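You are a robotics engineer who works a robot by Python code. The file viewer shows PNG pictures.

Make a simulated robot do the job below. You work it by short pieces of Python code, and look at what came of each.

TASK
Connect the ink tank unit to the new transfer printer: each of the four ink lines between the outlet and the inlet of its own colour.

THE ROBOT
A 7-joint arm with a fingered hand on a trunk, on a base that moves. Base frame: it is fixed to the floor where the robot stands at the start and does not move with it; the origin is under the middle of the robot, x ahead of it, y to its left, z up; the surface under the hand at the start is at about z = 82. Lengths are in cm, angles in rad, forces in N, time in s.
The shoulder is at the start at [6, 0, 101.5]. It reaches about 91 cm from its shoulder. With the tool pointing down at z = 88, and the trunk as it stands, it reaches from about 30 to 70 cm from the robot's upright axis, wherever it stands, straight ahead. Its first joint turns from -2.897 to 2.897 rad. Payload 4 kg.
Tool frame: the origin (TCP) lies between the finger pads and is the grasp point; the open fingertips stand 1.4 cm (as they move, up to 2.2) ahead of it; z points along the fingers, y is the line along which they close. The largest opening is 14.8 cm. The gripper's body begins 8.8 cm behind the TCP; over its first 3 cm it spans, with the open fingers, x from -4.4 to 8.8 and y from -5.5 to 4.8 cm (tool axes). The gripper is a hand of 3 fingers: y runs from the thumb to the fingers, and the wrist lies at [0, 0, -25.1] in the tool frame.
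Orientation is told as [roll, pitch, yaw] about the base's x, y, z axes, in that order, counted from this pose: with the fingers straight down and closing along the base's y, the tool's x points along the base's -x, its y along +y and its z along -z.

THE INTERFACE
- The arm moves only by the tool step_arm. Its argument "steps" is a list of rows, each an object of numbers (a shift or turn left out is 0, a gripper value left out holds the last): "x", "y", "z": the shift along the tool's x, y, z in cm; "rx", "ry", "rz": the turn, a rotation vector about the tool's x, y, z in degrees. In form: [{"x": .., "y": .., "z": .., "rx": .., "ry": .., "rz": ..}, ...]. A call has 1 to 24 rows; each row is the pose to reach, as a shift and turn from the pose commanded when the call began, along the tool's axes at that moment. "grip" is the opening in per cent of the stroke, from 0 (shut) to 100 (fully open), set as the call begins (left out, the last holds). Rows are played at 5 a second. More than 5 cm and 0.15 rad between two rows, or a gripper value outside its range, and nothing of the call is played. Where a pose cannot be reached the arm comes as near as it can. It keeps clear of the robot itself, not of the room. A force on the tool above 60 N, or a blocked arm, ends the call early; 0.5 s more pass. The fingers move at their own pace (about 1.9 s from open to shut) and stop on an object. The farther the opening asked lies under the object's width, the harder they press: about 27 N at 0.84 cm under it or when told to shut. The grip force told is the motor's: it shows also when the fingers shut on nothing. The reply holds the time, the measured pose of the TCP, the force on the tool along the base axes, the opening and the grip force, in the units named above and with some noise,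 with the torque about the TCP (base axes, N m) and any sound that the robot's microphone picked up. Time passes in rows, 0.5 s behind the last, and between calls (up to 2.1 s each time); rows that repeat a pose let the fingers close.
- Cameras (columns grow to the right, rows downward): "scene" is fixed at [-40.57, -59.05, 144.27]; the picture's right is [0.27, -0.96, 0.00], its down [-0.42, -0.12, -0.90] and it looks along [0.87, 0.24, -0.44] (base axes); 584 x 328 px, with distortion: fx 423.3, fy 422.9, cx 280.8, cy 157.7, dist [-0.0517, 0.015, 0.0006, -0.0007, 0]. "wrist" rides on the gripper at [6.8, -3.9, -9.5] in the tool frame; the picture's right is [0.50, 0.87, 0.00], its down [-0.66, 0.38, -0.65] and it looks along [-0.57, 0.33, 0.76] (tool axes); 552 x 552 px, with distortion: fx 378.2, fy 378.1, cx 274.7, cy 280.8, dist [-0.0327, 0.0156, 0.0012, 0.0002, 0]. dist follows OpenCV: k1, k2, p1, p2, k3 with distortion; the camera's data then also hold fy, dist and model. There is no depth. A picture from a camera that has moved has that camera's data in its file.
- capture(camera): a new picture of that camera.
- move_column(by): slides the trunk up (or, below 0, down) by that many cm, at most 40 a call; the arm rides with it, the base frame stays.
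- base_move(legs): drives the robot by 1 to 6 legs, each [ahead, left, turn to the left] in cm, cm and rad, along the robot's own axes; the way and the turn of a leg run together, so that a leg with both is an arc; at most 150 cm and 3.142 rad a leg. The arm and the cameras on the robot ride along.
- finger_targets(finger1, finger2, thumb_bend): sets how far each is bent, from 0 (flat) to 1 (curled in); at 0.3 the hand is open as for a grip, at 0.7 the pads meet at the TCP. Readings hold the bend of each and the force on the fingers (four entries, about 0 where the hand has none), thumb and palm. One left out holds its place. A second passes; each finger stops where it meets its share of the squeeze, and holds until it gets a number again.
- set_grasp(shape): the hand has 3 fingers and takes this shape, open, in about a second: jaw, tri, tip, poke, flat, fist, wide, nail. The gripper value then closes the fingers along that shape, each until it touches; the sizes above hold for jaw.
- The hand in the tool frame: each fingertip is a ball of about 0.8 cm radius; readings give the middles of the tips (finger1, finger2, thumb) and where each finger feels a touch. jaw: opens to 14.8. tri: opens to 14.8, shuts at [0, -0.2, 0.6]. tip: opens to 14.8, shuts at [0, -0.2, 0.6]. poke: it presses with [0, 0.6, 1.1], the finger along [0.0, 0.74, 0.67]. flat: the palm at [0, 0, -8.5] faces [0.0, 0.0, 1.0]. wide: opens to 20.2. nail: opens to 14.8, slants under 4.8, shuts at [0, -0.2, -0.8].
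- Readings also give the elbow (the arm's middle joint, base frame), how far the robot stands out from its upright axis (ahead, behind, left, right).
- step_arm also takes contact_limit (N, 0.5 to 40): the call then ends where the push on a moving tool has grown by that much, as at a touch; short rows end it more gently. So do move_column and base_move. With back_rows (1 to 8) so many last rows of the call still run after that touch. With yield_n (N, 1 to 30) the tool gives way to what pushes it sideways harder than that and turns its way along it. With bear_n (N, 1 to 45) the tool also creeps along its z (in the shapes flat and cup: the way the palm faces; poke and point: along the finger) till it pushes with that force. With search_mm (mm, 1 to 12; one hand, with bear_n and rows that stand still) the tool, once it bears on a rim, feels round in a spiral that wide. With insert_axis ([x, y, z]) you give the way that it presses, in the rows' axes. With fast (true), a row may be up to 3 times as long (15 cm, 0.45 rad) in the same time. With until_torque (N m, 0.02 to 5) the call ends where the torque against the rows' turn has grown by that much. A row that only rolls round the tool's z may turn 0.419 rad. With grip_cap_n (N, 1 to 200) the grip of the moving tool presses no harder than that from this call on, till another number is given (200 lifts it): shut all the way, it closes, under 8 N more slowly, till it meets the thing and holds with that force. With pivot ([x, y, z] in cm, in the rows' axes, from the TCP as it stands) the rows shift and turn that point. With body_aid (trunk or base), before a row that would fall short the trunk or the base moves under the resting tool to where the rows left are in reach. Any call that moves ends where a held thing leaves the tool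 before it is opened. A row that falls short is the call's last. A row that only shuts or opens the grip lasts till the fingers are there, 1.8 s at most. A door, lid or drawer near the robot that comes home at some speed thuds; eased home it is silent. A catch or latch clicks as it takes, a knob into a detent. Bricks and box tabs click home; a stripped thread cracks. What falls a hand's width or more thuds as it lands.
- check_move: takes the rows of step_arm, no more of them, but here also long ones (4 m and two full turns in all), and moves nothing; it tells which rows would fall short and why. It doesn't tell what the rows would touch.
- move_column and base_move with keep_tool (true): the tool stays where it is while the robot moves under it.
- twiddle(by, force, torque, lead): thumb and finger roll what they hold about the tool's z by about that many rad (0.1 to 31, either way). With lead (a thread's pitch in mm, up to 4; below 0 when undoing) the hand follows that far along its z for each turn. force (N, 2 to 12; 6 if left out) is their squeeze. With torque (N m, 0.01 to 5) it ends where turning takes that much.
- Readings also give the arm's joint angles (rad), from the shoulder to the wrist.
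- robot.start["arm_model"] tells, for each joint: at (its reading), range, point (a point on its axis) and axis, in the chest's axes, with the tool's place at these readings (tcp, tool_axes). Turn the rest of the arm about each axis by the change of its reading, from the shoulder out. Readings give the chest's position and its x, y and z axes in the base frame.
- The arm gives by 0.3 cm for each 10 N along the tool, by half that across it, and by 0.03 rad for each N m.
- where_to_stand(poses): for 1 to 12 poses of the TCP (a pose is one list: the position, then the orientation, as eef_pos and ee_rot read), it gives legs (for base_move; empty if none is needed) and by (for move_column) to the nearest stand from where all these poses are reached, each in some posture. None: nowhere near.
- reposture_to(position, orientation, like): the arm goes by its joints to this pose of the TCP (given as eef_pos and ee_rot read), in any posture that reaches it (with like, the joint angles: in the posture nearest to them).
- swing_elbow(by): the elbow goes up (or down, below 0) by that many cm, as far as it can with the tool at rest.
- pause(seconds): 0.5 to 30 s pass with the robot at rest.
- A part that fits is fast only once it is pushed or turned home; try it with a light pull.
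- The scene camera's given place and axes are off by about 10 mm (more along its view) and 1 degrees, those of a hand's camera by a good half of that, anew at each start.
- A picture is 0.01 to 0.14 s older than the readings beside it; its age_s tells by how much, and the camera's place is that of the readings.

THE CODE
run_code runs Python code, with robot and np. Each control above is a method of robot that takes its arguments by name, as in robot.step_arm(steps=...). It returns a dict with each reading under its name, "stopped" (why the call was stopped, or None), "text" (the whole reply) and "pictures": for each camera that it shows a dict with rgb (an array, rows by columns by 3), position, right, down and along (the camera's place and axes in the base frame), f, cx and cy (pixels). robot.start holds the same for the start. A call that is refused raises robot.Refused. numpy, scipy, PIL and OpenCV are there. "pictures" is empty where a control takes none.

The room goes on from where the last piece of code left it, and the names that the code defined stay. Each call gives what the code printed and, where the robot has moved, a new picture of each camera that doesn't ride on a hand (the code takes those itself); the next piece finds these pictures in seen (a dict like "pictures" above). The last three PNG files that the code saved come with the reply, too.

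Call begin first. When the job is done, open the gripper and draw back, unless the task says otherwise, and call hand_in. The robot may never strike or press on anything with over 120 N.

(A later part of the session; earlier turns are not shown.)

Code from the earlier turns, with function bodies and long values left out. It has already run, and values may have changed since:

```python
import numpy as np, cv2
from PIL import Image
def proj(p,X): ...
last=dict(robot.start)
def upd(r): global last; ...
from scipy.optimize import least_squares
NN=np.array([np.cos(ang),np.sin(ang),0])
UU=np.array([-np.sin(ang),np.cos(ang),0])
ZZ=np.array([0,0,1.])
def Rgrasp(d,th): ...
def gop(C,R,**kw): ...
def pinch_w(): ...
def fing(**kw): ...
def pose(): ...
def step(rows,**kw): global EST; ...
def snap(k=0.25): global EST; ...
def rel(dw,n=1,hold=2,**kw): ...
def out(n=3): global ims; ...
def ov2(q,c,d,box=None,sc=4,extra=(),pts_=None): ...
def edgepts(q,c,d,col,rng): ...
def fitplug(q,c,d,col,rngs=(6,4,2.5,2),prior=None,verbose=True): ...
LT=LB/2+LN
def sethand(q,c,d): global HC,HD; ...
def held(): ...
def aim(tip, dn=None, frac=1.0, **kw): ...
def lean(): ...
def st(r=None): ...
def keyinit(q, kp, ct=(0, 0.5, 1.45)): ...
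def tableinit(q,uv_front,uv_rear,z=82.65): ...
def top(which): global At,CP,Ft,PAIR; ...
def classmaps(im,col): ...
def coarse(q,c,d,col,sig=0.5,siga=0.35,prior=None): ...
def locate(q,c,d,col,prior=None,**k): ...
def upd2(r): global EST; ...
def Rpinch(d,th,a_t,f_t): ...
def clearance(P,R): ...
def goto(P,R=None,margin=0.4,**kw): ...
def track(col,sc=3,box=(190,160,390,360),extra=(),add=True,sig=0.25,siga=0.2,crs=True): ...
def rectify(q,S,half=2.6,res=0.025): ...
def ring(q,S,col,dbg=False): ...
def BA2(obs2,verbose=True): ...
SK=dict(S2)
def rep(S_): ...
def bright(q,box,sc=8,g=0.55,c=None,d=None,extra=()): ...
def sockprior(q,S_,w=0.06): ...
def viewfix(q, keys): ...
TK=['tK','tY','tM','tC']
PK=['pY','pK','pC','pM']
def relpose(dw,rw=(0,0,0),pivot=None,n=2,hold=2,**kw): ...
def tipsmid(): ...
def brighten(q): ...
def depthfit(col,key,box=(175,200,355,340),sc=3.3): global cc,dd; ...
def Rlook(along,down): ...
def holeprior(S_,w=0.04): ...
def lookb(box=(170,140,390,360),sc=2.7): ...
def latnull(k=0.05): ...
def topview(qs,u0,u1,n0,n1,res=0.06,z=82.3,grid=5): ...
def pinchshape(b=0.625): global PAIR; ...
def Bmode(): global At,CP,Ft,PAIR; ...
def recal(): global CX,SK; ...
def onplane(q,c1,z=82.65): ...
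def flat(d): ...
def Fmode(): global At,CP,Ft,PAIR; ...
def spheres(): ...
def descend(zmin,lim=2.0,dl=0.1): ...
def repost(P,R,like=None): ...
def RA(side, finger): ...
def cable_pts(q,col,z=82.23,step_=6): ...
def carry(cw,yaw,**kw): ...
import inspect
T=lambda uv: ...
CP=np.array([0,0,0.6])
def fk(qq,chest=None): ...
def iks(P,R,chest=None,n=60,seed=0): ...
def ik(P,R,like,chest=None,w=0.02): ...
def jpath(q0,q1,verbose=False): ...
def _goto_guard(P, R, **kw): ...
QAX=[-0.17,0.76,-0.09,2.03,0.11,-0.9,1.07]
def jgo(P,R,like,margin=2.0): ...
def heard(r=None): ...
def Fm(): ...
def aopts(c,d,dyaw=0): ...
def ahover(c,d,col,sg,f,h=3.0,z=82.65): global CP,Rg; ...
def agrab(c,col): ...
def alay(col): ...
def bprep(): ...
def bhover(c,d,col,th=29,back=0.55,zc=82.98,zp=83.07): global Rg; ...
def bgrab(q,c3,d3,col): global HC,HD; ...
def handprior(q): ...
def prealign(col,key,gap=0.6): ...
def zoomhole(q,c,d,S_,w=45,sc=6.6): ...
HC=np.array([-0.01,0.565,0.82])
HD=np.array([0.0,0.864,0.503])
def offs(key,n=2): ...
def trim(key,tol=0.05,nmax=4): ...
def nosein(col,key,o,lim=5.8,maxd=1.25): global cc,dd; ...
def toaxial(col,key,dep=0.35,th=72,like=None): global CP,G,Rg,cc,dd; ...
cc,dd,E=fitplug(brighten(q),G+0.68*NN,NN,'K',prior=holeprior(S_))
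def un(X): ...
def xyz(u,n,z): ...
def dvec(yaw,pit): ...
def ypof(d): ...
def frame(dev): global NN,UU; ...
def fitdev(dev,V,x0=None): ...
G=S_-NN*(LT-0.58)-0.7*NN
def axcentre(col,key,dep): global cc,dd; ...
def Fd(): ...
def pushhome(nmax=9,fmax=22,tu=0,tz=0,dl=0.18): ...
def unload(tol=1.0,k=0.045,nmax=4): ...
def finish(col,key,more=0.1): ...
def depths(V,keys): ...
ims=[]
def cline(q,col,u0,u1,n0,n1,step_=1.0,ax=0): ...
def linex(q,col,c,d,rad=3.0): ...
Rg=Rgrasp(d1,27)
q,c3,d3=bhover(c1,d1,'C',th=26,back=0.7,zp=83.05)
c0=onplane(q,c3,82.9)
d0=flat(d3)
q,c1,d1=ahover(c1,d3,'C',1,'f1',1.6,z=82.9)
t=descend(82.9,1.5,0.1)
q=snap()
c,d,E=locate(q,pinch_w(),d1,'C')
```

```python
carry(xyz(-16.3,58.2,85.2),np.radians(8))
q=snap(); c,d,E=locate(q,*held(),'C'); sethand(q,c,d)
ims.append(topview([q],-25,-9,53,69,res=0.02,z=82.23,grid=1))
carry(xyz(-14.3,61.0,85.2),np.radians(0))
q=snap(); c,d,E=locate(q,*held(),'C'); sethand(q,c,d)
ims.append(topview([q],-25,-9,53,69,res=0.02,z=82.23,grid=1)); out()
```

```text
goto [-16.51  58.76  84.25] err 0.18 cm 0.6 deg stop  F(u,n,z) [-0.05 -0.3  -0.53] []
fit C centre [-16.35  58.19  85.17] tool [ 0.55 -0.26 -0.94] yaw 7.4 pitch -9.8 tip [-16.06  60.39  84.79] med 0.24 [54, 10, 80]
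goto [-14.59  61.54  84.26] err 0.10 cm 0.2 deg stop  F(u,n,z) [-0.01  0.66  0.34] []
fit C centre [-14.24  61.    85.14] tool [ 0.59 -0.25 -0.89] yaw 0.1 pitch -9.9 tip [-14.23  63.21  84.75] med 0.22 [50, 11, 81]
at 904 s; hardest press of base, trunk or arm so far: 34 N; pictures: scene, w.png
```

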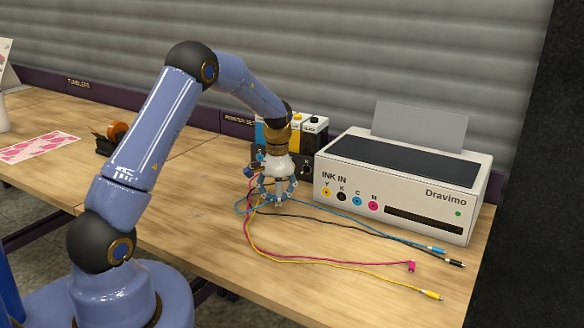

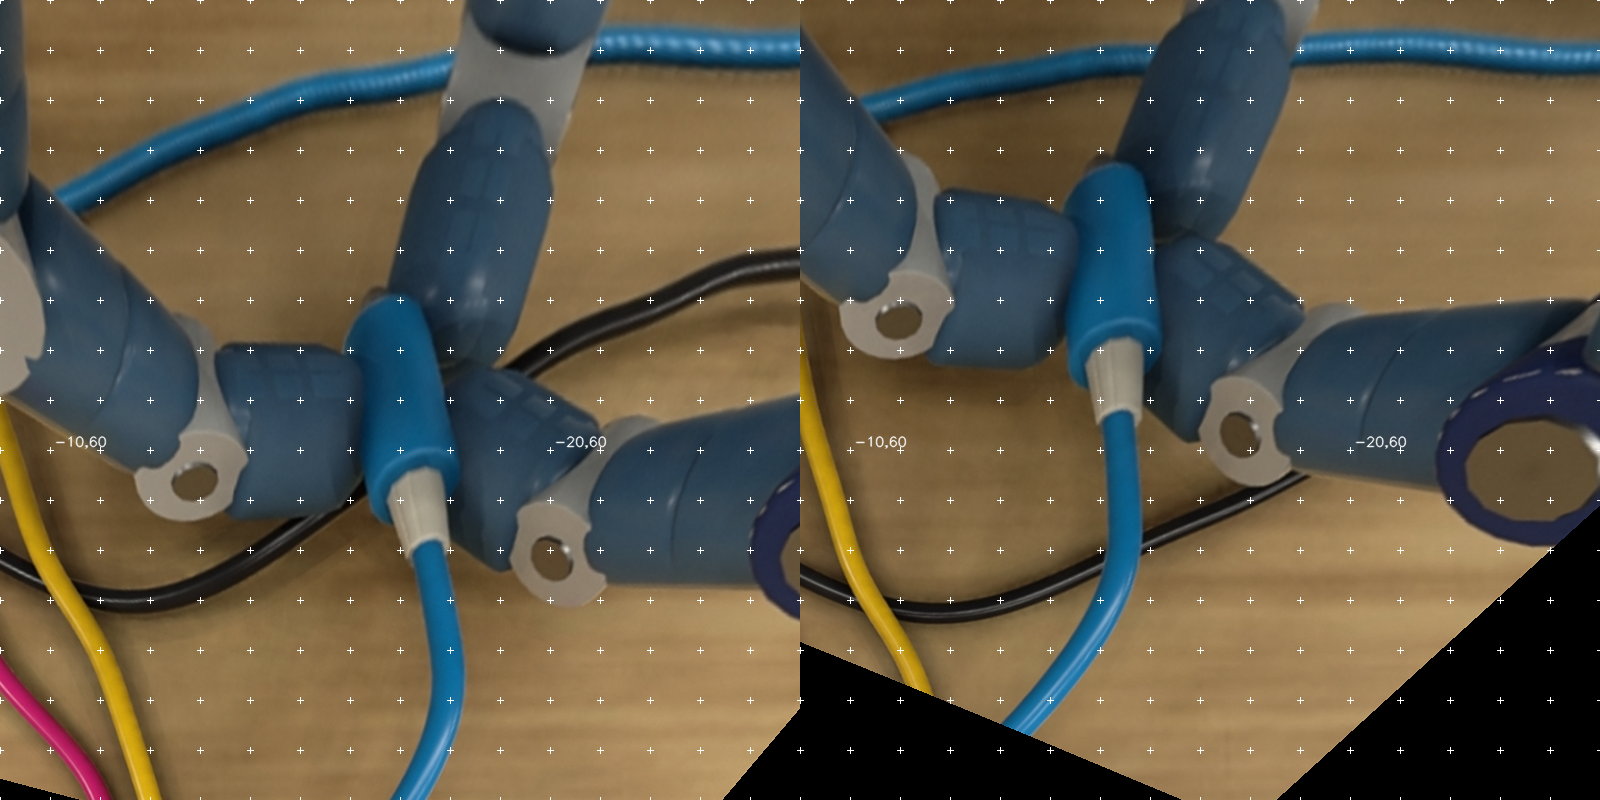

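```python
carry(xyz(-17.6,58.7,84.3),np.radians(15))
q=snap(); c,d,E=locate(q,*held(),'C'); sethand(q,c,d)
ims.append(topview([q],-25,-10,52,67,res=0.02,z=82.23,grid=1))
p=cable_pts(q,'K'); m=(p[:,0]<-12.5)&(p[:,0]>-24)&(np.abs(p[:,1]-(58+(-15.5-p[:,0])*0.4))<0.7); print(np.polyfit(p[m,0]+17.6,p[m,1],1),m.sum(),np.round(np.sort(p[m,0])[::10],1))
out()
```

```text
goto [-17.76  59.32  83.41] err 0.13 cm 0.4 deg stop  F(u,n,z) [-0.62  0.15 -0.08] []
fit C centre [-17.66  58.65  84.37] tool [ 0.64 -0.29 -0.96] yaw 14.4 pitch -10.0 tip [-17.11  60.79  83.98] med 0.24 [45, 9, 84]
[-0.44 59.07] 180 [-23.9 -23.5 -23.2 -22.8 -17.8 -16.4 -15.7 -14.8 -14.6 -14.4 -14.3 -14.1 -13.9 -13.6 -13.4 -13.3 -13.  -12.8]
at 905 s; hardest press of base, trunk or arm so far: 34 N; pictures: scene, w.png
```

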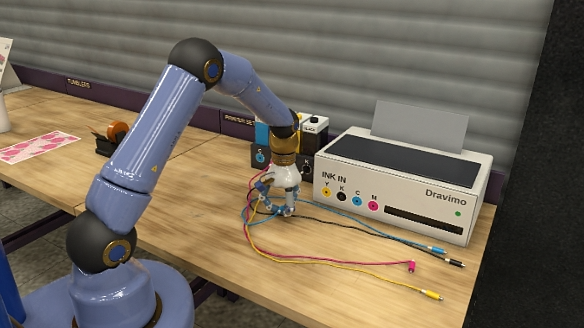

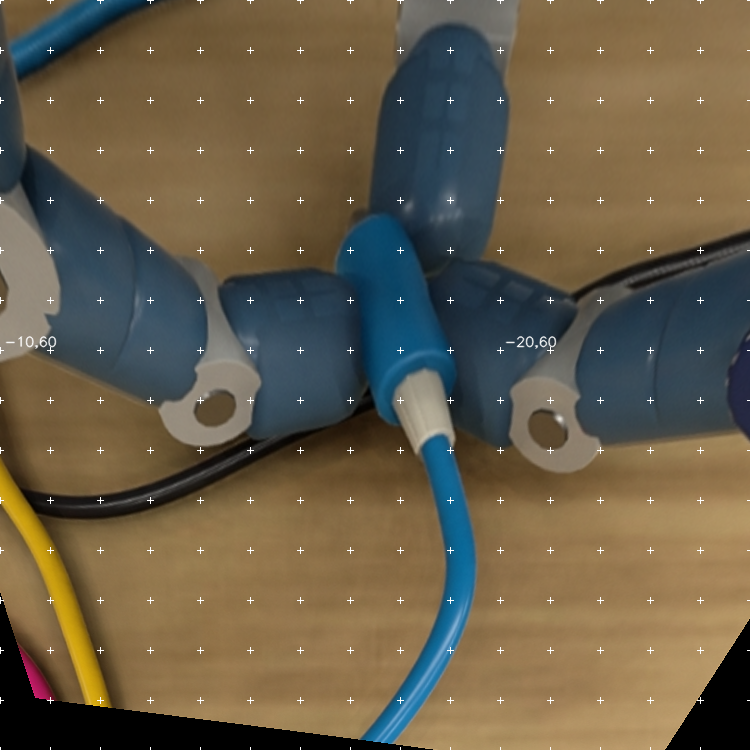

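```python
rel(NN*0.1)
dz=held()[0][2]-83.15; r=rel(-ZZ*dz,n=8,hold=1,contact_limit=1.2); st()
step([{}]*6,grip=24); rel(ZZ*1.8,n=2)
c,d=held(); c=c.copy(); c[2]=82.98
q=snap(); c1,d1,E=locate(q,c,flat(d),'C'); ims.append(ov2(brighten(q),c1,d1,(170,140,390,360),3,pts_=E))
x=linex(q,'K',c1,d1); out()
```

```text
t 907.7 pinch [-17.24  59.27  83.22] F [-0.27 -1.28  1.5 ] op 1.0 gf 6.0 tips [[1.41, 0.58, -0.77], [-1.22, 0.46, -0.93], [0.02, -1.06, -0.99]] ff [7.3, 5.1, 0.0, 0.0, 3.1, 0.0] touch [[0.96, 0.29, -0.8], [-0.6, 0.41, -0.93], [0.32, -0.73, -0.85]] stop stopped in row 8: the force on the tool changed by as much as was aske []
fit C centre [-17.01  58.63  83.03] tool [1.09 0.08 1.18] yaw 7.7 pitch -9.8 tip [-16.71  60.83  82.64] med 0.19 [162, 15, 82]
line: ahead of centre 0.01, slope -0.23, n=97 left 73
at 911 s; hardest press of base, trunk or arm so far: 34 N; pictures: scene, w.png
```

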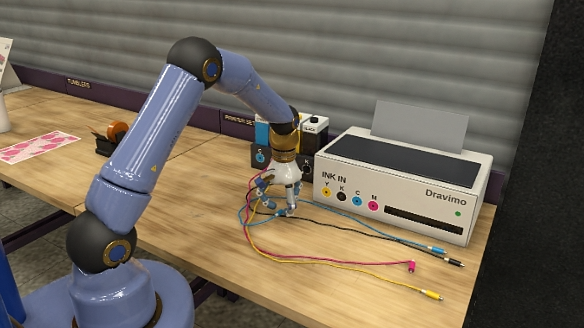

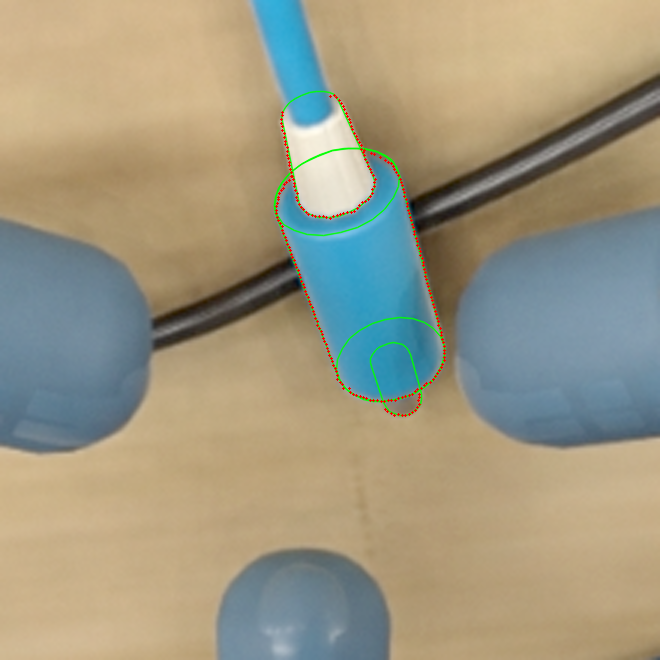

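```python
bprep()
q,c3,d3=bhover(c1,d1,'C',th=24,back=0.65,zc=83.02,zp=83.2); out()
print('axis height at tips (tool z, want 0.6):',(lambda c,d:c[2]+(0.32-c[1])*d[2]/d[1])(q['R'].T@(c3-q['P']),q['R'].T@d3))
```

```text
goto [-17.74  59.44  89.21] err 0.15 cm 0.1 deg stop  F(u,n,z) [ 0.05 -0.37  0.71] []
{'finger1': 0.625, 'finger2': 0.625, 'thumb_bend': 1.0} -> [0.62, 0.62, 1.0] [[2.02, 1.13, 0.68], [-1.97, 1.12, 0.6], [0.03, 2.74, -3.62]] [0.0, 0.0, 0.0, 0.0, 0.0, 0.1] gf 0.1 F [0.3, -0.3, 0.8] None
goto [-17.21  57.11  86.78] err 0.13 cm 0.3 deg stop  F(u,n,z) [0.02 0.24 0.32] []
fit C centre [-17.13  58.74  82.93] tool [-0.13 -0.05  4.19] yaw 8.0 pitch -9.4 tip [-16.82  60.94  82.56] med 0.22 [133, 13, 53]
on plane [-17.09  58.66  83.02]
goto [-17.3   57.14  84.56] err 0.15 cm 0.3 deg stop  F(u,n,z) [-0.03  0.14 -0.46] []
fit C centre [-17.17  58.72  83.  ] tool [-0.12  0.79  2.1 ] yaw 8.7 pitch -9.4 tip [-16.83  60.92  82.64] med 0.26 [104, 0, 61]
on plane [-17.16  58.7   83.02]
goto [-17.38  57.18  83.46] err 0.25 cm 0.3 deg stop  F(u,n,z) [-0.11  0.47 -0.01] []
t 922.9 pinch [-17.21  58.06  83.18] F [-0.11  0.47 -0.01] op 3.67 gf 0.2 tips [[2.02, 1.13, 0.68], [-1.97, 1.12, 0.6], [-0.02, 2.78, -3.89]] ff [0.1, 0.1, 0.1, 0.0, 0.1, 0.0] touch None stop  []
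fit C centre [-17.2   58.7   82.91] tool [-0.08  1.17  1.12] yaw 8.3 pitch -9.8 tip [-16.88  60.89  82.53] med 0.25 [110, 7, 66]
[0.326, 0.384, 0.157, 2.175, 0.372, 0.204, -0.677] [-16.46  26.22 131.38]
axis height at tips (tool z, want 0.6): 0.5521692517462571
at 923 s; hardest press of base, trunk or arm so far: 34 N; pictures: scene, w.png
```

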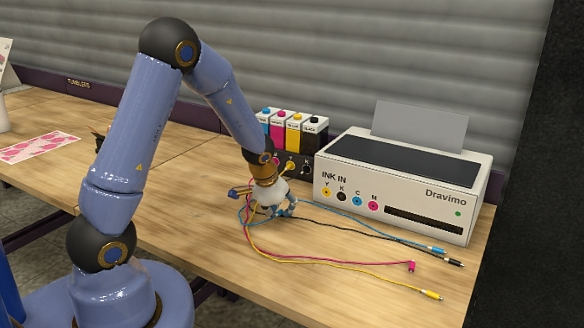

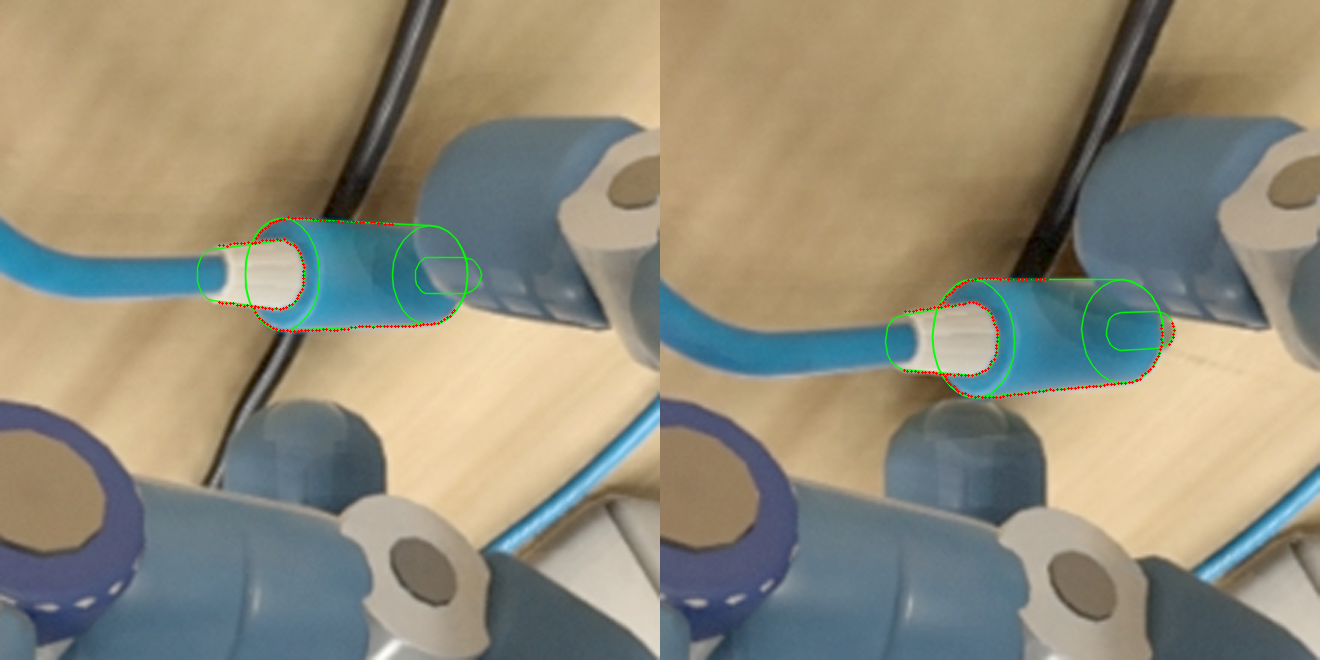

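```python
bgrab(q,c3,d3,'C'); out(); print(last['joint angles'])
```

```text
{'finger1': 0.73, 'finger2': 0.73} -> [0.67, 0.69, 1.0] [[1.19, 0.65, 0.77], [-1.09, 0.27, 0.58], [-0.02, 2.78, -3.89]] [6.5, 6.8, 0.1, 0.0, 0.1, 0.1] gf 6.7 F [1.6, 1.3, 3.7] None
t 924.5 pinch [-17.21  58.05  83.19] F [0.98 0.84 4.52] op 3.78 gf 6.6 tips [[1.19, 0.65, 0.77], [-1.09, 0.27, 0.58], [0.0, 2.83, -4.0]] ff [6.6, 6.8, 0.1, 0.1, 0.0, 0.0] touch [[0.75, 0.51, 0.59], [-0.52, 0.4, 0.74], None] stop  []
t 926.5 pinch [-17.24  58.05  84.64] F [0.35 0.16 0.21] op 3.86 gf 6.8 tips [[1.16, 0.29, 0.62], [-1.09, 0.27, 0.58], [0.0, 2.83, -4.0]] ff [7.0, 7.2, 0.1, 0.1, 0.0, 0.1] touch [[0.65, 0.34, 0.61], [-0.55, 0.29, 0.73], None] stop  []
fit C centre [-17.25  58.15  84.12] tool [-0.02  0.59  1.12] yaw 6.7 pitch -8.3 tip [-16.99  60.36  83.8 ] med 0.23 [51, 0, 67]
[-0.02  0.59  1.12] [-0.02  0.85  0.53]
[0.311, 0.349, 0.136, 2.168, 0.36, 0.246, -0.658]
at 926 s; hardest press of base, trunk or arm so far: 34 N; pictures: scene, w.png
```

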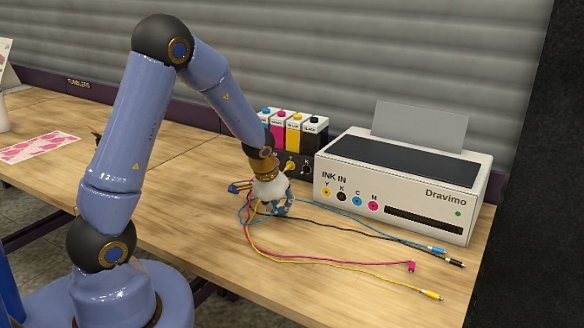

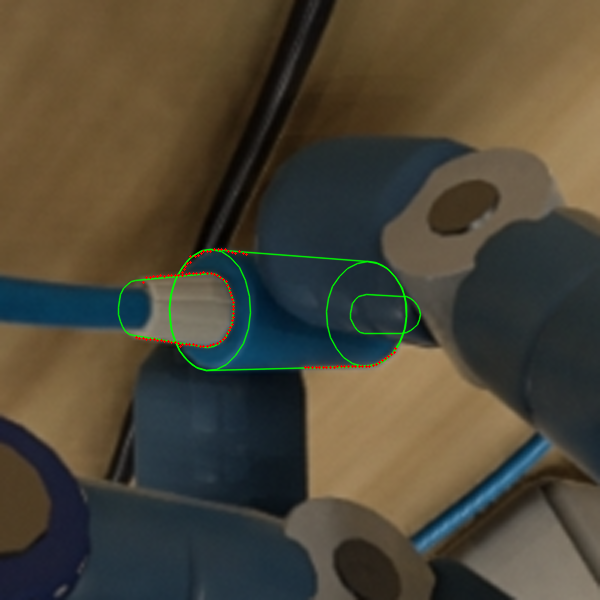

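```python
upd(robot.pause(seconds=3)); st(); q,c,d=track('C',crs=False); print(HC,HD)
upd(robot.pause(seconds=3)); st(); q,c,d=track('C',crs=False); print(HC,HD); out()
```

```text
t 929.5 pinch [-17.25  58.04  84.65] F [ 0.06  0.09 -0.27] op 3.86 gf 6.9 tips [[1.16, 0.29, 0.62], [-1.09, 0.27, 0.58], [0.0, 2.83, -4.0]] ff [7.1, 7.1, 0.0, 0.1, 0.0, 0.0] touch [[0.76, 0.28, 0.65], [-0.46, 0.25, 0.8], None] stop  []
fit C centre [-17.26  58.14  84.12] tool [-0.02  0.59  1.12] yaw 6.7 pitch -8.4 tip [-17.    60.35  83.79] med 0.24 [52, 0, 69]
[-0.02  0.59  1.12] [-0.02  0.84  0.54]
t 932.5 pinch [-17.25  58.03  84.64] F [ 0.07 -0.14 -0.04] op 3.86 gf 7.1 tips [[1.16, 0.29, 0.62], [-1.09, 0.27, 0.58], [0.0, 2.83, -4.0]] ff [7.1, 7.1, 0.0, 0.0, 0.0, 0.1] touch [[0.78, 0.29, 0.6], [-0.51, 0.26, 0.71], None] stop  []
fit C centre [-17.26  58.14  84.12] tool [-0.02  0.59  1.13] yaw 7.0 pitch -8.2 tip [-16.99  60.35  83.8 ] med 0.24 [50, 0, 66]
[-0.02  0.59  1.13] [-0.02  0.85  0.53]
at 932 s; hardest press of base, trunk or arm so far: 34 N; pictures: scene, w.png
```

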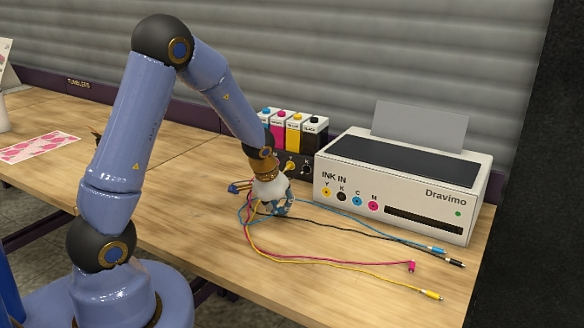

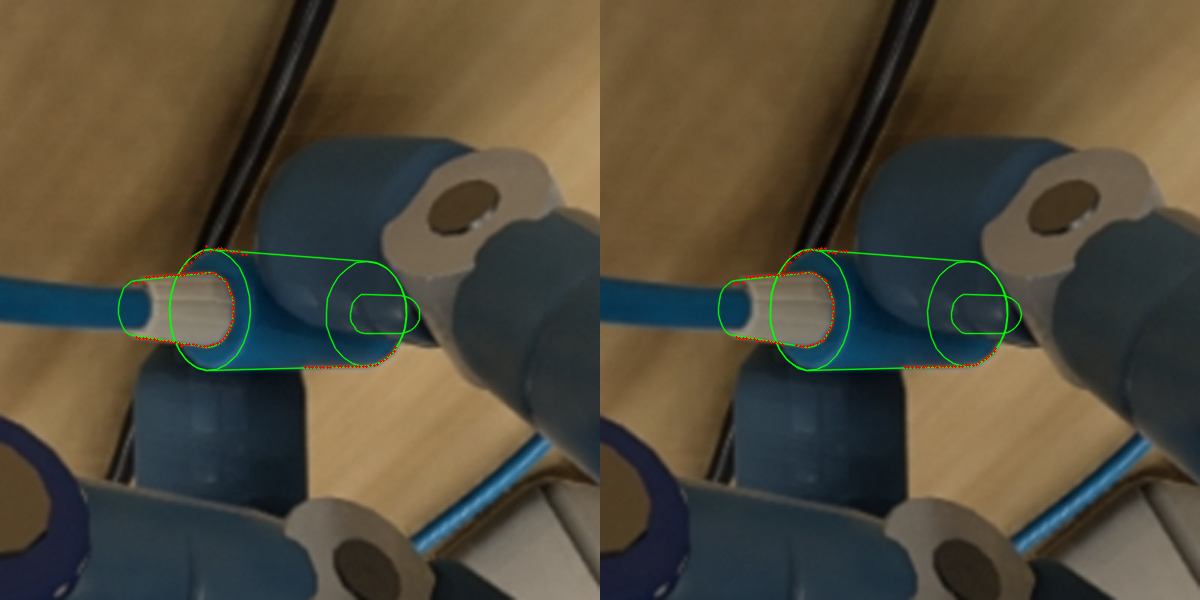

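```python
carry(xyz(-15,58,87),np.radians(7))
carry(xyz(-6,58,87.5),np.radians(15))
carry(xyz(3,61,87),np.radians(15)); st()
carry(xyz(3.5,68,86.5),np.radians(5)); st(); print(last['joint angles'])
q,c,d=track('C',crs=False); print(HC,HD)
c_,d_,E=fitplug(q,c,d,'C',rngs=(3,2,2))
frame('t'); S_=SK['tC']
aim(S_-NN*4.0); st(); print(last['joint angles'])
q,c,d=track('C',crs=False,extra=[S_]); rep(S_); print(HC,HD,viewfix(q,TK)[1],clearance(*pose()))
c_,d_,E=fitplug(q,c,d,'C',rngs=(3,2,2))
out()
```

```text
goto [-15.12  57.01  87.79] err 0.17 cm 0.4 deg stop  F(u,n,z) [ 0.27 -0.2  -0.1 ] []
goto [-6.26 57.03 88.29] err 0.35 cm 0.2 deg stop  F(u,n,z) [ 0.17 -0.11 -0.24] []
goto [ 2.75 60.03 87.79] err 0.35 cm 0.1 deg stop  F(u,n,z) [0.74 0.24 0.09] []
t 936.0 pinch [ 3.12 60.77 87.55] F [0.74 0.24 0.09] op 3.89 gf 7.8 tips [[1.16, 0.29, 0.62], [-1.09, 0.27, 0.58], [0.0, 2.83, -4.0]] ff [7.1, 7.2, 0.1, 0.1, 0.0, 0.0] touch [[0.67, 0.31, 0.67], [-0.57, 0.33, 0.71], None] stop  []
goto [ 3.42 67.   87.29] err 0.28 cm 0.4 deg stop  F(u,n,z) [ 0.34  0.94 -0.16] []
t 937.1 pinch [ 3.52 67.96 87.15] F [ 0.34  0.94 -0.16] op 3.89 gf 7.0 tips [[1.16, 0.29, 0.62], [-1.09, 0.27, 0.58], [0.0, 2.83, -4.0]] ff [6.9, 7.1, 0.0, 0.0, 0.0, 0.0] touch [[0.61, 0.3, 0.58], [-0.54, 0.33, 0.67], None] stop  []
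[-0.435, 0.564, -0.183, 1.698, 0.037, 0.475, 0.171]
fit C centre [ 3.52 68.08 86.68] tool [-0.01  0.56  1.1 ] yaw 5.8 pitch -8.6 tip [ 3.74 70.3  86.35] med 0.23 [55, 0, 57]
[-0.01  0.56  1.1 ] [-0.    0.84  0.54]
fit C centre [ 3.41 68.26 86.56] tool [-0.13  0.66  1.28] yaw 6.5 pitch -7.8 tip [ 3.66 70.47 86.25] med 0.22 [61, 0, 55]
goto [ 2.25 70.98 87.11] err 0.20 cm 0.2 deg stop  F(u,n,z) [-0.19  0.46  0.31] []
t 938.0 pinch [ 2.32 71.91 87.01] F [-0.19  0.46  0.31] op 3.89 gf 6.7 tips [[1.16, 0.29, 0.62], [-1.09, 0.27, 0.58], [0.0, 2.83, -4.0]] ff [7.1, 7.0, 0.1, 0.0, 0.0, 0.1] touch [[0.6, 0.38, 0.63], [-0.61, 0.3, 0.67], None] stop  []
[-0.457, 0.609, -0.241, 1.702, 0.017, 0.283, 0.218]
fit C centre [ 2.33 72.07 86.57] tool [-0.01  0.57  1.09] yaw 3.6 pitch 0.1 tip [ 2.47 74.31 86.58] med 0.23 [60, 0, 58]
   tip-socket (u,n,z) [-0.23 -3.97  0.09] yaw/pitch [3.62 0.14] lean 32.8
[-0.01  0.57  1.09] [-0.    0.84  0.54] [-0.25  0.02 -0.2 ] (np.float64(5.293339405765991), 'f2dj-tank')
fit C centre [ 2.24 72.21 86.5 ] tool [-0.11  0.64  1.23] yaw 4.0 pitch 0.9 tip [ 2.4  74.45 86.53] med 0.20 [61, 0, 57]
at 938 s; hardest press of base, trunk or arm so far: 34 N; pictures: scene, w.png
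```

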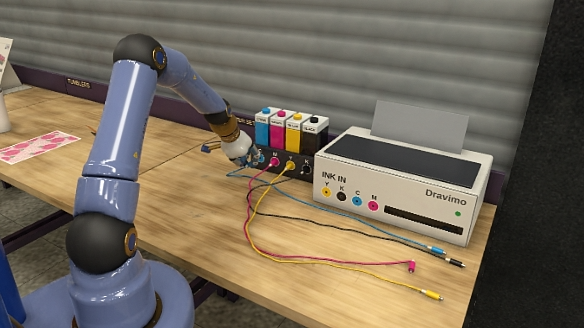

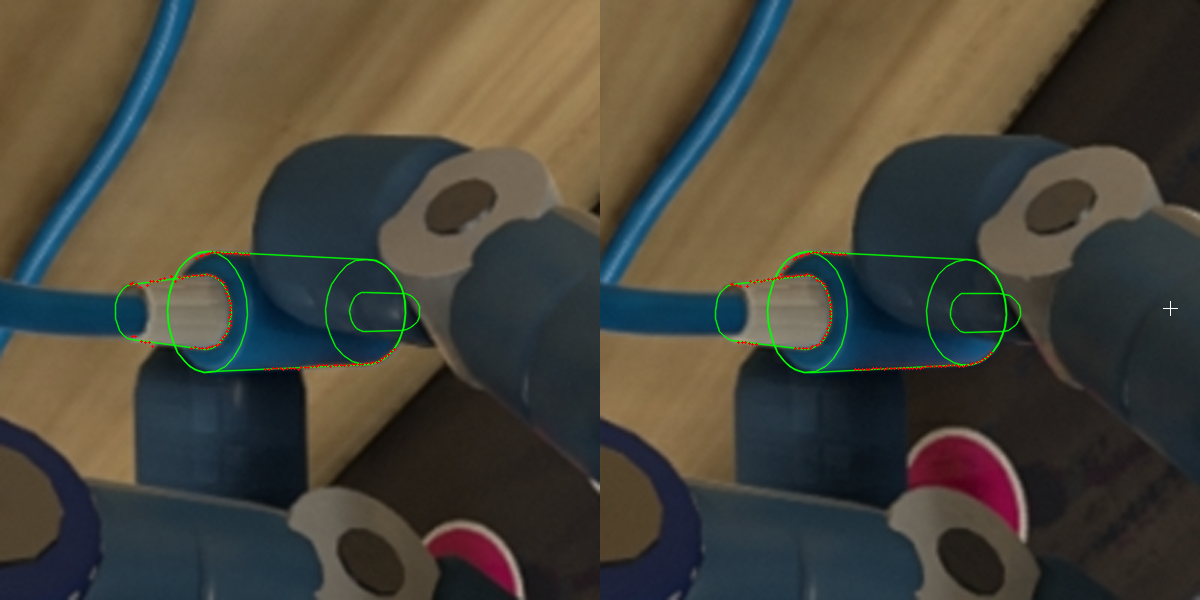

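```python
def ringpts(q,S,col):
    v=S-q['position']
    if v@q['along']<3 or v@NN/np.linalg.norm(v)<0.3: return None
    uv=proj(q,S)[0]
    if uv.min()<-20 or uv.max()>572: return None
    im,t=rectify(q,S)
    if im is None: return None
    res=t[1]-t[0]; imf=im.astype(np.float32)
    f=cv2.GaussianBlur(imf.mean(2) if col=='K' else imf.min(2),(0,0),1.0)
    sat=cv2.GaussianBlur(imf.max(2)-imf.min(2),(0,0),1.0)
    rr=np.arange(0.9,2.1,res); P_=[]
    for a in np.linspace(0,2*np.pi,90,endpoint=False):
        xy=np.outer(rr,[np.cos(a),np.sin(a)]); mp=lambda g:cv2.remap(g,((xy[:,:1]-t[0])/res).astype(np.float32),((xy[:,1:]-t[0])/res).astype(np.float32),cv2.INTER_LINEAR).ravel()
        pr=mp(f); g=pr[4:]-pr[:-4]; i=np.argmax(g)
        if g[i]>10:
            lo,hi=max(0,i-4),min(len(g),i+5); w=np.clip(g[lo:hi]-0.5*g[i],0,None); r_=(w*rr[2:-2][lo:hi]).sum()/w.sum()
            P_.append([r_*np.cos(a),r_*np.sin(a)])
    return np.array(P_) if len(P_)>=12 else None
def viewfix2(q,keys,dbg=False):
    A=[]
    for k in keys:
        p=ringpts(q,SK[k],k[1])
        if p is not None: A.append((k,p))
    if not A: return q,None
    P_=np.vstack([p for k,p in A]); g=np.arange(-0.4,0.401,0.02); best=None
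    X,Y=np.meshgrid(g,g); C=np.stack([X.ravel(),Y.ravel()],1)
    D=np.linalg.norm(P_[None]-C[:,None],axis=2)-1.385; sc=np.exp(-D**2/(2*0.025**2)).sum(1); x0=C[sc.argmax()]
    s=least_squares(lambda x:np.linalg.norm(P_-x,axis=1)-1.385,x0,loss='cauchy',f_scale=0.02)
    inl=np.abs(s.fun)<0.04
    if dbg: print([(k,int((np.abs(np.linalg.norm(p-s.x,axis=1)-1.385)<0.04).sum())) for k,p in A])
    if inl.sum()<20: return q,None
    e=-UU*s.x[0]-ZZ*s.x[1]; q=dict(q); q['position']=q['position']-e; q['P']=q['P']-e
    return q,un(e)
viewfix1=viewfix; viewfix=viewfix2
print(viewfix2(q,TK,True)[1])
aim(S_-NN*0.7,margin=0.1)
q=snap(); q,e=viewfix2(q,TK,True); print(e); c=q['P']+q['R']@HC; d=q['R']@HD; print('tip',un(c+d*LT-S_))
ims.append(zoomhole(q,c,d,S_,w=75,sc=5)); out()
```

```text
[('tK', 63), ('tY', 1), ('tM', 14), ('tC', 4)]
[-0.26  0.02 -0.2 ]
goto [ 2.46 74.27 87.1 ] err 0.13 cm 0.3 deg stop  F(u,n,z) [0.17 0.46 0.05] []
[('tK', 49), ('tY', 36), ('tM', 1), ('tC', 25)]
[-0.04  0.   -0.16]
tip [-0.01 -0.7   0.22]
at 939 s; hardest press of base, trunk or arm so far: 34 N; pictures: scene, w.png
```

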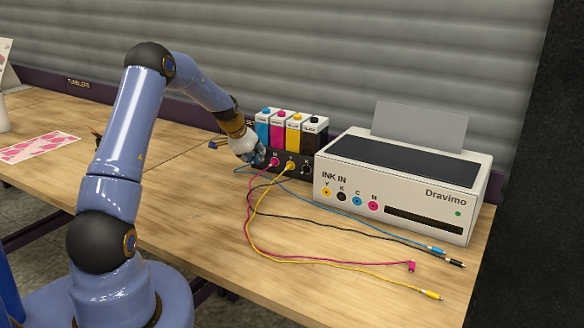

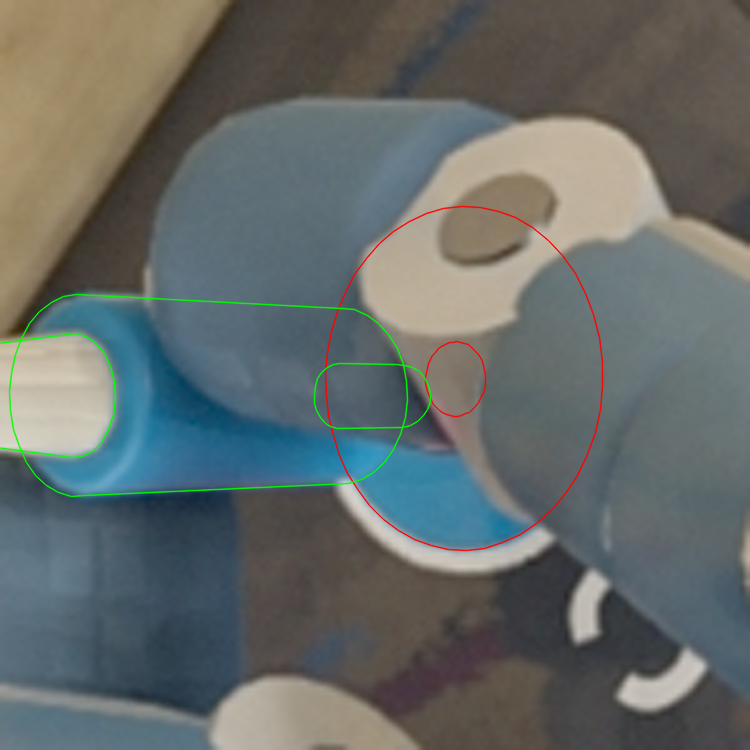

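```python
q,o=trim('tC')
c=q['P']+q['R']@HC; d=q['R']@HD; ims.append(zoomhole(q,c,d,S_,w=45,sc=5.14)[:462,:462])
nosein('C','tC',o); st()
ims=[cv2.resize(i,(594,462)) if i.shape[:2]!=(462,594) else i for i in ims]; out()
```

```text
e [-0.04  0.   -0.14] tip-socket [-0.01 -0.69  0.21]
   e [-0.12  0.01 -0.07] tip-socket [ 0.05 -0.68 -0.04]
   e [-0.16  0.01 -0.06] tip-socket [ 0.04 -0.68 -0.03]
   e [-0.21  0.01 -0.07] tip-socket [ 0.04 -0.66  0.04]
push stopped in row 17: the force on the tool changed by as much as was asked; the commanded pose now lies on the row's line, as far along as the tool got [ 0.33 -2.8   0.9 ] moved 1.33 []
  depth -0.07 yaw 4.0 pitch 0.6 fix [-0.24  0.02 -0.15] F [ 0.32 -1.15  0.56] ff [8.1, 7.8] tips [[1.23, 0.11, 0.63], [-1.12, 0.16, 0.62]] touch [[0.6, 0.15, 0.52], [-0.67, 0.11, 0.56], None] None []
t 946.5 pinch [ 2.44 76.38 86.82] F [ 0.32 -1.15  0.56] op 3.87 gf 8.0 tips [[1.23, 0.11, 0.63], [-1.12, 0.16, 0.62], [0.0, 2.83, -4.0]] ff [8.1, 7.8, 0.0, 0.0, 0.0, 0.1] touch [[0.6, 0.15, 0.52], [-0.67, 0.11, 0.56], None] stop  []
at 946 s; hardest press of base, trunk or arm so far: 34 N; pictures: scene, w.png
```

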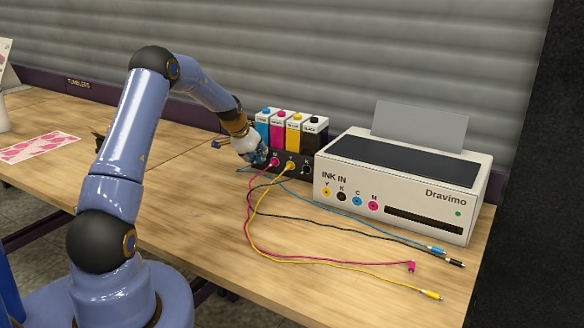

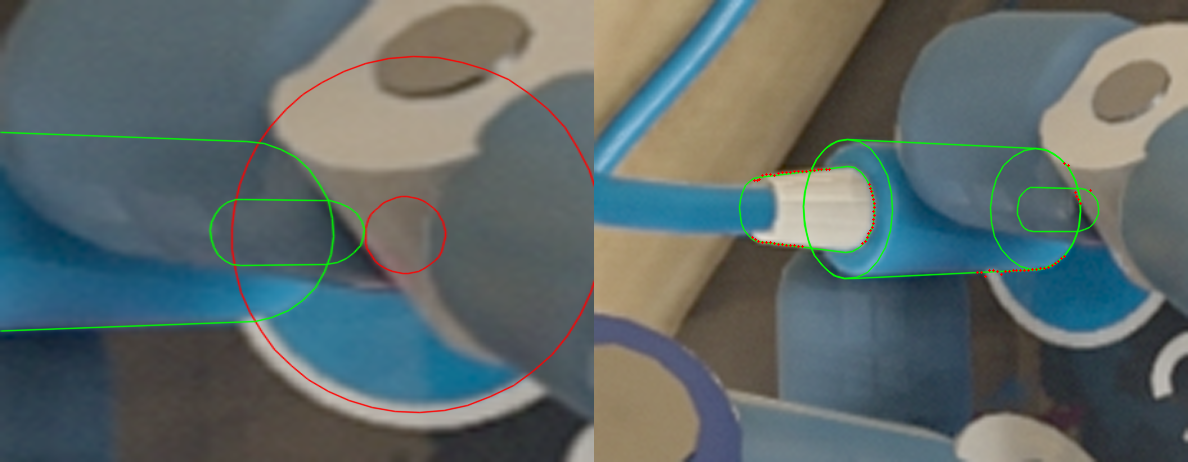

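```python
for i in range(4):
    rel(-NN*0.12,n=1,hold=3); print(Fd(),last['fingertips'][:2])
    if Fd()[1]>1.2: break
depthfit('C','tC')
q,e=viewfix2(snap(),TK,True); ims.append(cv2.resize(zoomhole(q,cc,dd,S_,w=45,sc=5.14),(462,462))); Image.fromarray(np.hstack(ims)).save('w.png'); ims=[]
```

```text
[0.1  0.05 0.06] [[1.23, 0.11, 0.63], [-1.09, 0.26, 0.61]]
[-0.63  1.07 -0.22] [[1.04, 0.18, 0.58], [-1.29, 0.26, 0.66]]
[-0.21  2.23 -0.25] [[1.05, 0.31, 0.62], [-1.29, 0.26, 0.66]]
  depth -0.06 yaw 4.1 pitch 0.1 fix [-0.14  0.01 -0.09] F [-0.07  2.24 -0.25] ff [7.3, 7.8] tips [[1.05, 0.31, 0.62], [-1.29, 0.26, 0.66]] touch [[0.64, 0.27, 0.59], [-0.67, 0.32, 0.72], None] None []
[('tK', 45), ('tY', 39), ('tM', 1), ('tC', 25)]
at 949 s; hardest press of base, trunk or arm so far: 34 N; pictures: scene, w.png
```

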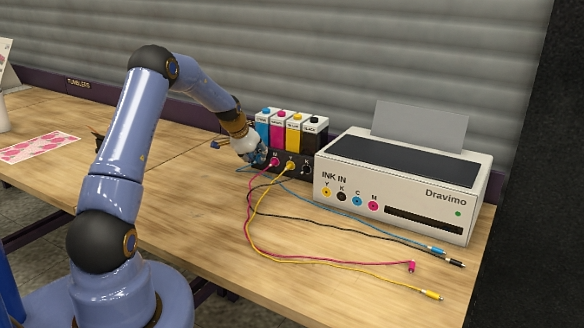

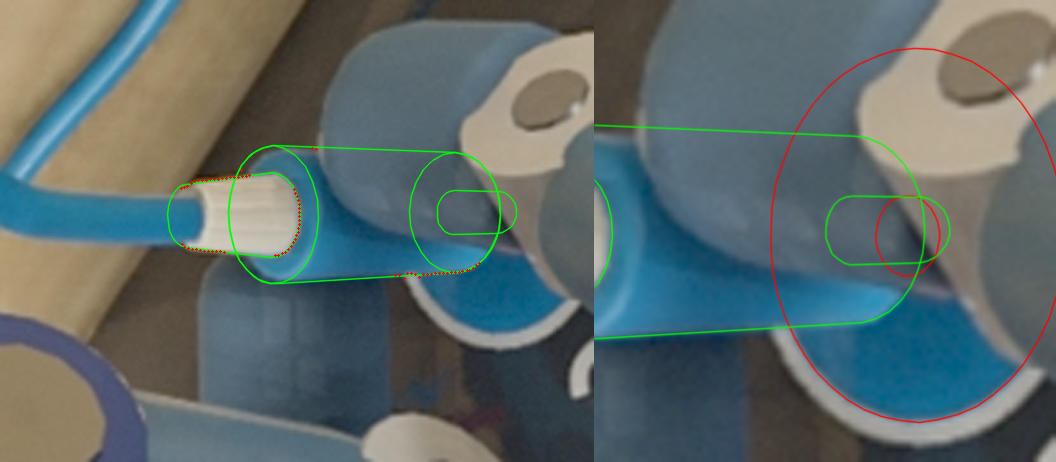

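```python
r=rel(NN*1.1,n=5,hold=0); print(un(np.array(r['ft_force'])),heard())
rel(-NN*0.6,n=1,hold=2); depthfit('C','tC'); print(clearance(*pose()))
fing(finger1=0.655,finger2=0.655)
depthfit('C','tC'); print(clearance(*pose())); out()
```

```text
[-0.51 -7.14  0.8 ] []
  depth 0.37 yaw 8.0 pitch 4.5 fix [-0.37  0.02 -0.15] F [-0.69 -0.66  0.27] ff [7.8, 7.9] tips [[1.09, 0.03, 0.49], [-1.15, 0.14, 0.66]] touch [[0.58, 0.03, 0.52], [-0.6, 0.13, 0.56], None] None []
(np.float64(0.844313188125497), 'f2dj-tank')
{'finger1': 0.655, 'finger2': 0.655} -> [0.65, 0.65, 1.0] [[1.62, 0.78, 0.63], [-1.49, 0.81, 0.58], [-0.02, 2.72, -3.97]] [0.0, 0.0, 0.0, 0.0, 0.1, 0.0] gf 0.2 F [-0.7, -0.3, 0.1] None
  depth -0.01 yaw 5.1 pitch 1.5 fix [-0.3   0.02 -0.14] F [-0.29 -0.35  0.02] ff [0.0, 0.0] tips [[1.62, 0.78, 0.63], [-1.49, 0.81, 0.58]] touch None None []
(np.float64(0.5149336644760041), 'f2dj-tank')
at 953 s; hardest press of base, trunk or arm so far: 34 N; pictures: scene, w.png
```

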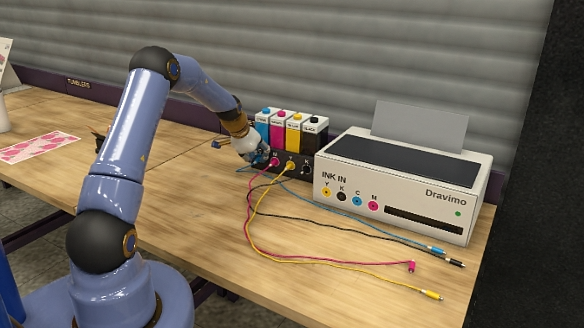

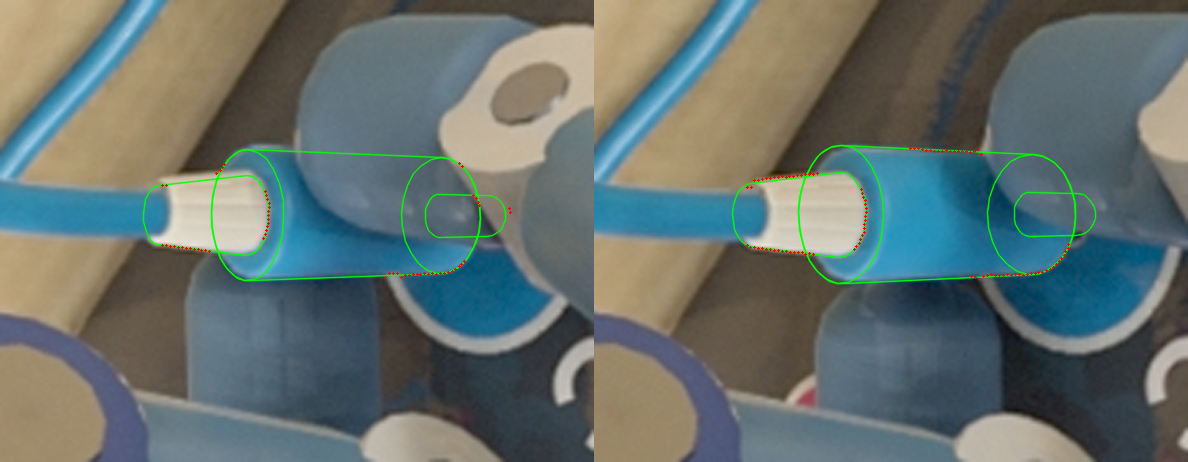

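```python
src=inspect.getsource(edgepts).replace("fm=fingermask(im,col)","fm=fingermask(q.get('rgb0',im),col)"); exec(src)
def brighten(q):
    q2=dict(q); q2['rgb0']=q['rgb']; q2['rgb']=(np.clip((q['rgb']/255.)**0.6*1.2,0,1)*255).astype(np.uint8); return q2
def viewfix(q,keys):
    near=[k for k in keys if abs((SK[k]-q['P'])@UU)<7.5]
    q2,e=viewfix2(q,near) if near else (q,None)
    return (q2,e) if e is not None else viewfix2(q,keys)
def toaxial(col,key,dep=0.35,th=72,like=None,side=0):
    global CP,Rg,G,cc,dd
    S_=SK[key]; keys=TK if key[0]=='t' else PK
    rel(-NN*0.8,n=2,hold=1); fing(finger1=0.625,finger2=0.625)
    goto(pose()[0]-NN*1.0+ZZ*2.5); goto(pose()[0]-NN*4+ZZ*4)
    q,e=viewfix(snap(),keys); cc,dd,E=fitplug(brighten(q),S_-NN*(LT-dep),NN,col,prior=holeprior(S_)); print('depth',(cc+dd*LT-S_)@NN,e)
    ims.append(ov2(brighten(q),cc,dd,(200,100,500,400),2.33,pts_=E)[:700,:700])
    goto(pose()[0]-NN*4+ZZ*4+UU*side)
    step([{}]*8,grip=22,grip_cap_n=200)
    top('f1'); CP=np.array([0,0,0.6]); Rg=Rgrasp(NN,th)
    G=S_-NN*(LT-dep+0.7)
    jgo(G-8*NN+10*ZZ+UU*side-Rg@CP,Rg,like or QAX)
    gop(G-4*NN+7*ZZ,Rg)
    gop(G-0.5*NN+2.5*ZZ,Rg,margin=-0.5)
    gop(G,Rg,contact_limit=2,margin=-1); st(); print(un(np.array(last['elbow'])),clearance(*pose()))
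    return axcentre(col,key,dep)
o=toaxial('C','tC',0.33); ims=[cv2.resize(i,(700,700)) for i in ims]; out()
```

```text
{'finger1': 0.625, 'finger2': 0.625} -> [0.62, 0.62, 0.99] [[2.03, 1.22, 0.65], [-2.05, 1.12, 0.47], [-0.06, 2.83, -3.83]] [0.0, 0.0, 0.0, 0.0, 0.0, 0.0] gf 0.1 F [0.3, -0.2, 1.0] None
goto [ 2.33 73.74 89.47] err 0.17 cm 0.1 deg stop  F(u,n,z) [ 0.16 -0.53  0.17] []
goto [ 2.06 69.77 93.48] err 0.17 cm 0.5 deg stop  F(u,n,z) [-0.19 -0.61  0.03] []
fit C centre [ 2.51 76.4  86.43] tool [0.04 1.71 9.67] yaw 6.1 pitch 2.9 tip [ 2.75 78.63 86.54] med 0.20 [102, 6, 36]
depth 0.35397058662049025 [-0.01  0.   -0.09]
goto [ 1.78 65.77 97.56] err 0.08 cm 0.1 deg stop  F(u,n,z) [-0.03 -0.41  0.45] []
repost None [-0.389, 0.389, -0.028, 2.258, 0.403, -0.792, 0.859] elbow [ -5.84  25.59 130.76]
goto [ 2.25 71.11 93.67] err 0.29 cm 0.4 deg stop  F(u,n,z) [ 0.    0.62 -0.28] []
goto [ 2.47 74.6  89.17] err 0.26 cm 0.2 deg stop  F(u,n,z) [0.03 0.38 0.02] []
goto [ 2.5  75.1  86.67] err 0.18 cm 0.2 deg stop  F(u,n,z) [-0.45 -0.22  0.41] []
t 965.6 pinch [ 2.57 75.67 86.5 ] F [-0.45 -0.22  0.41] op 3.19 gf 0.1 tips [[2.1, 1.21, 0.64], [-2.13, 1.18, 0.65], [-0.04, -2.4, 0.58]] ff [0.0, 0.0, 0.0, 0.0, 0.0, 0.1] touch None stop  []
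[ -3.62  35.73 122.65] (np.float64(0.7963790830826497), 'f1-tank')
fit C centre [ 2.69 76.15 86.58] tool [0.11 0.16 1.09] yaw 4.8 pitch 1.7 tip [ 2.87 78.39 86.65] med 0.08 [143, 16, 58]
depth 0.12 [-0.14  0.01 -0.05]
pinch rel. socket (left,along,up) [ 0.2  -2.65  0.09]
at 966 s; hardest press of base, trunk or arm so far: 34 N; pictures: scene, w.png
```

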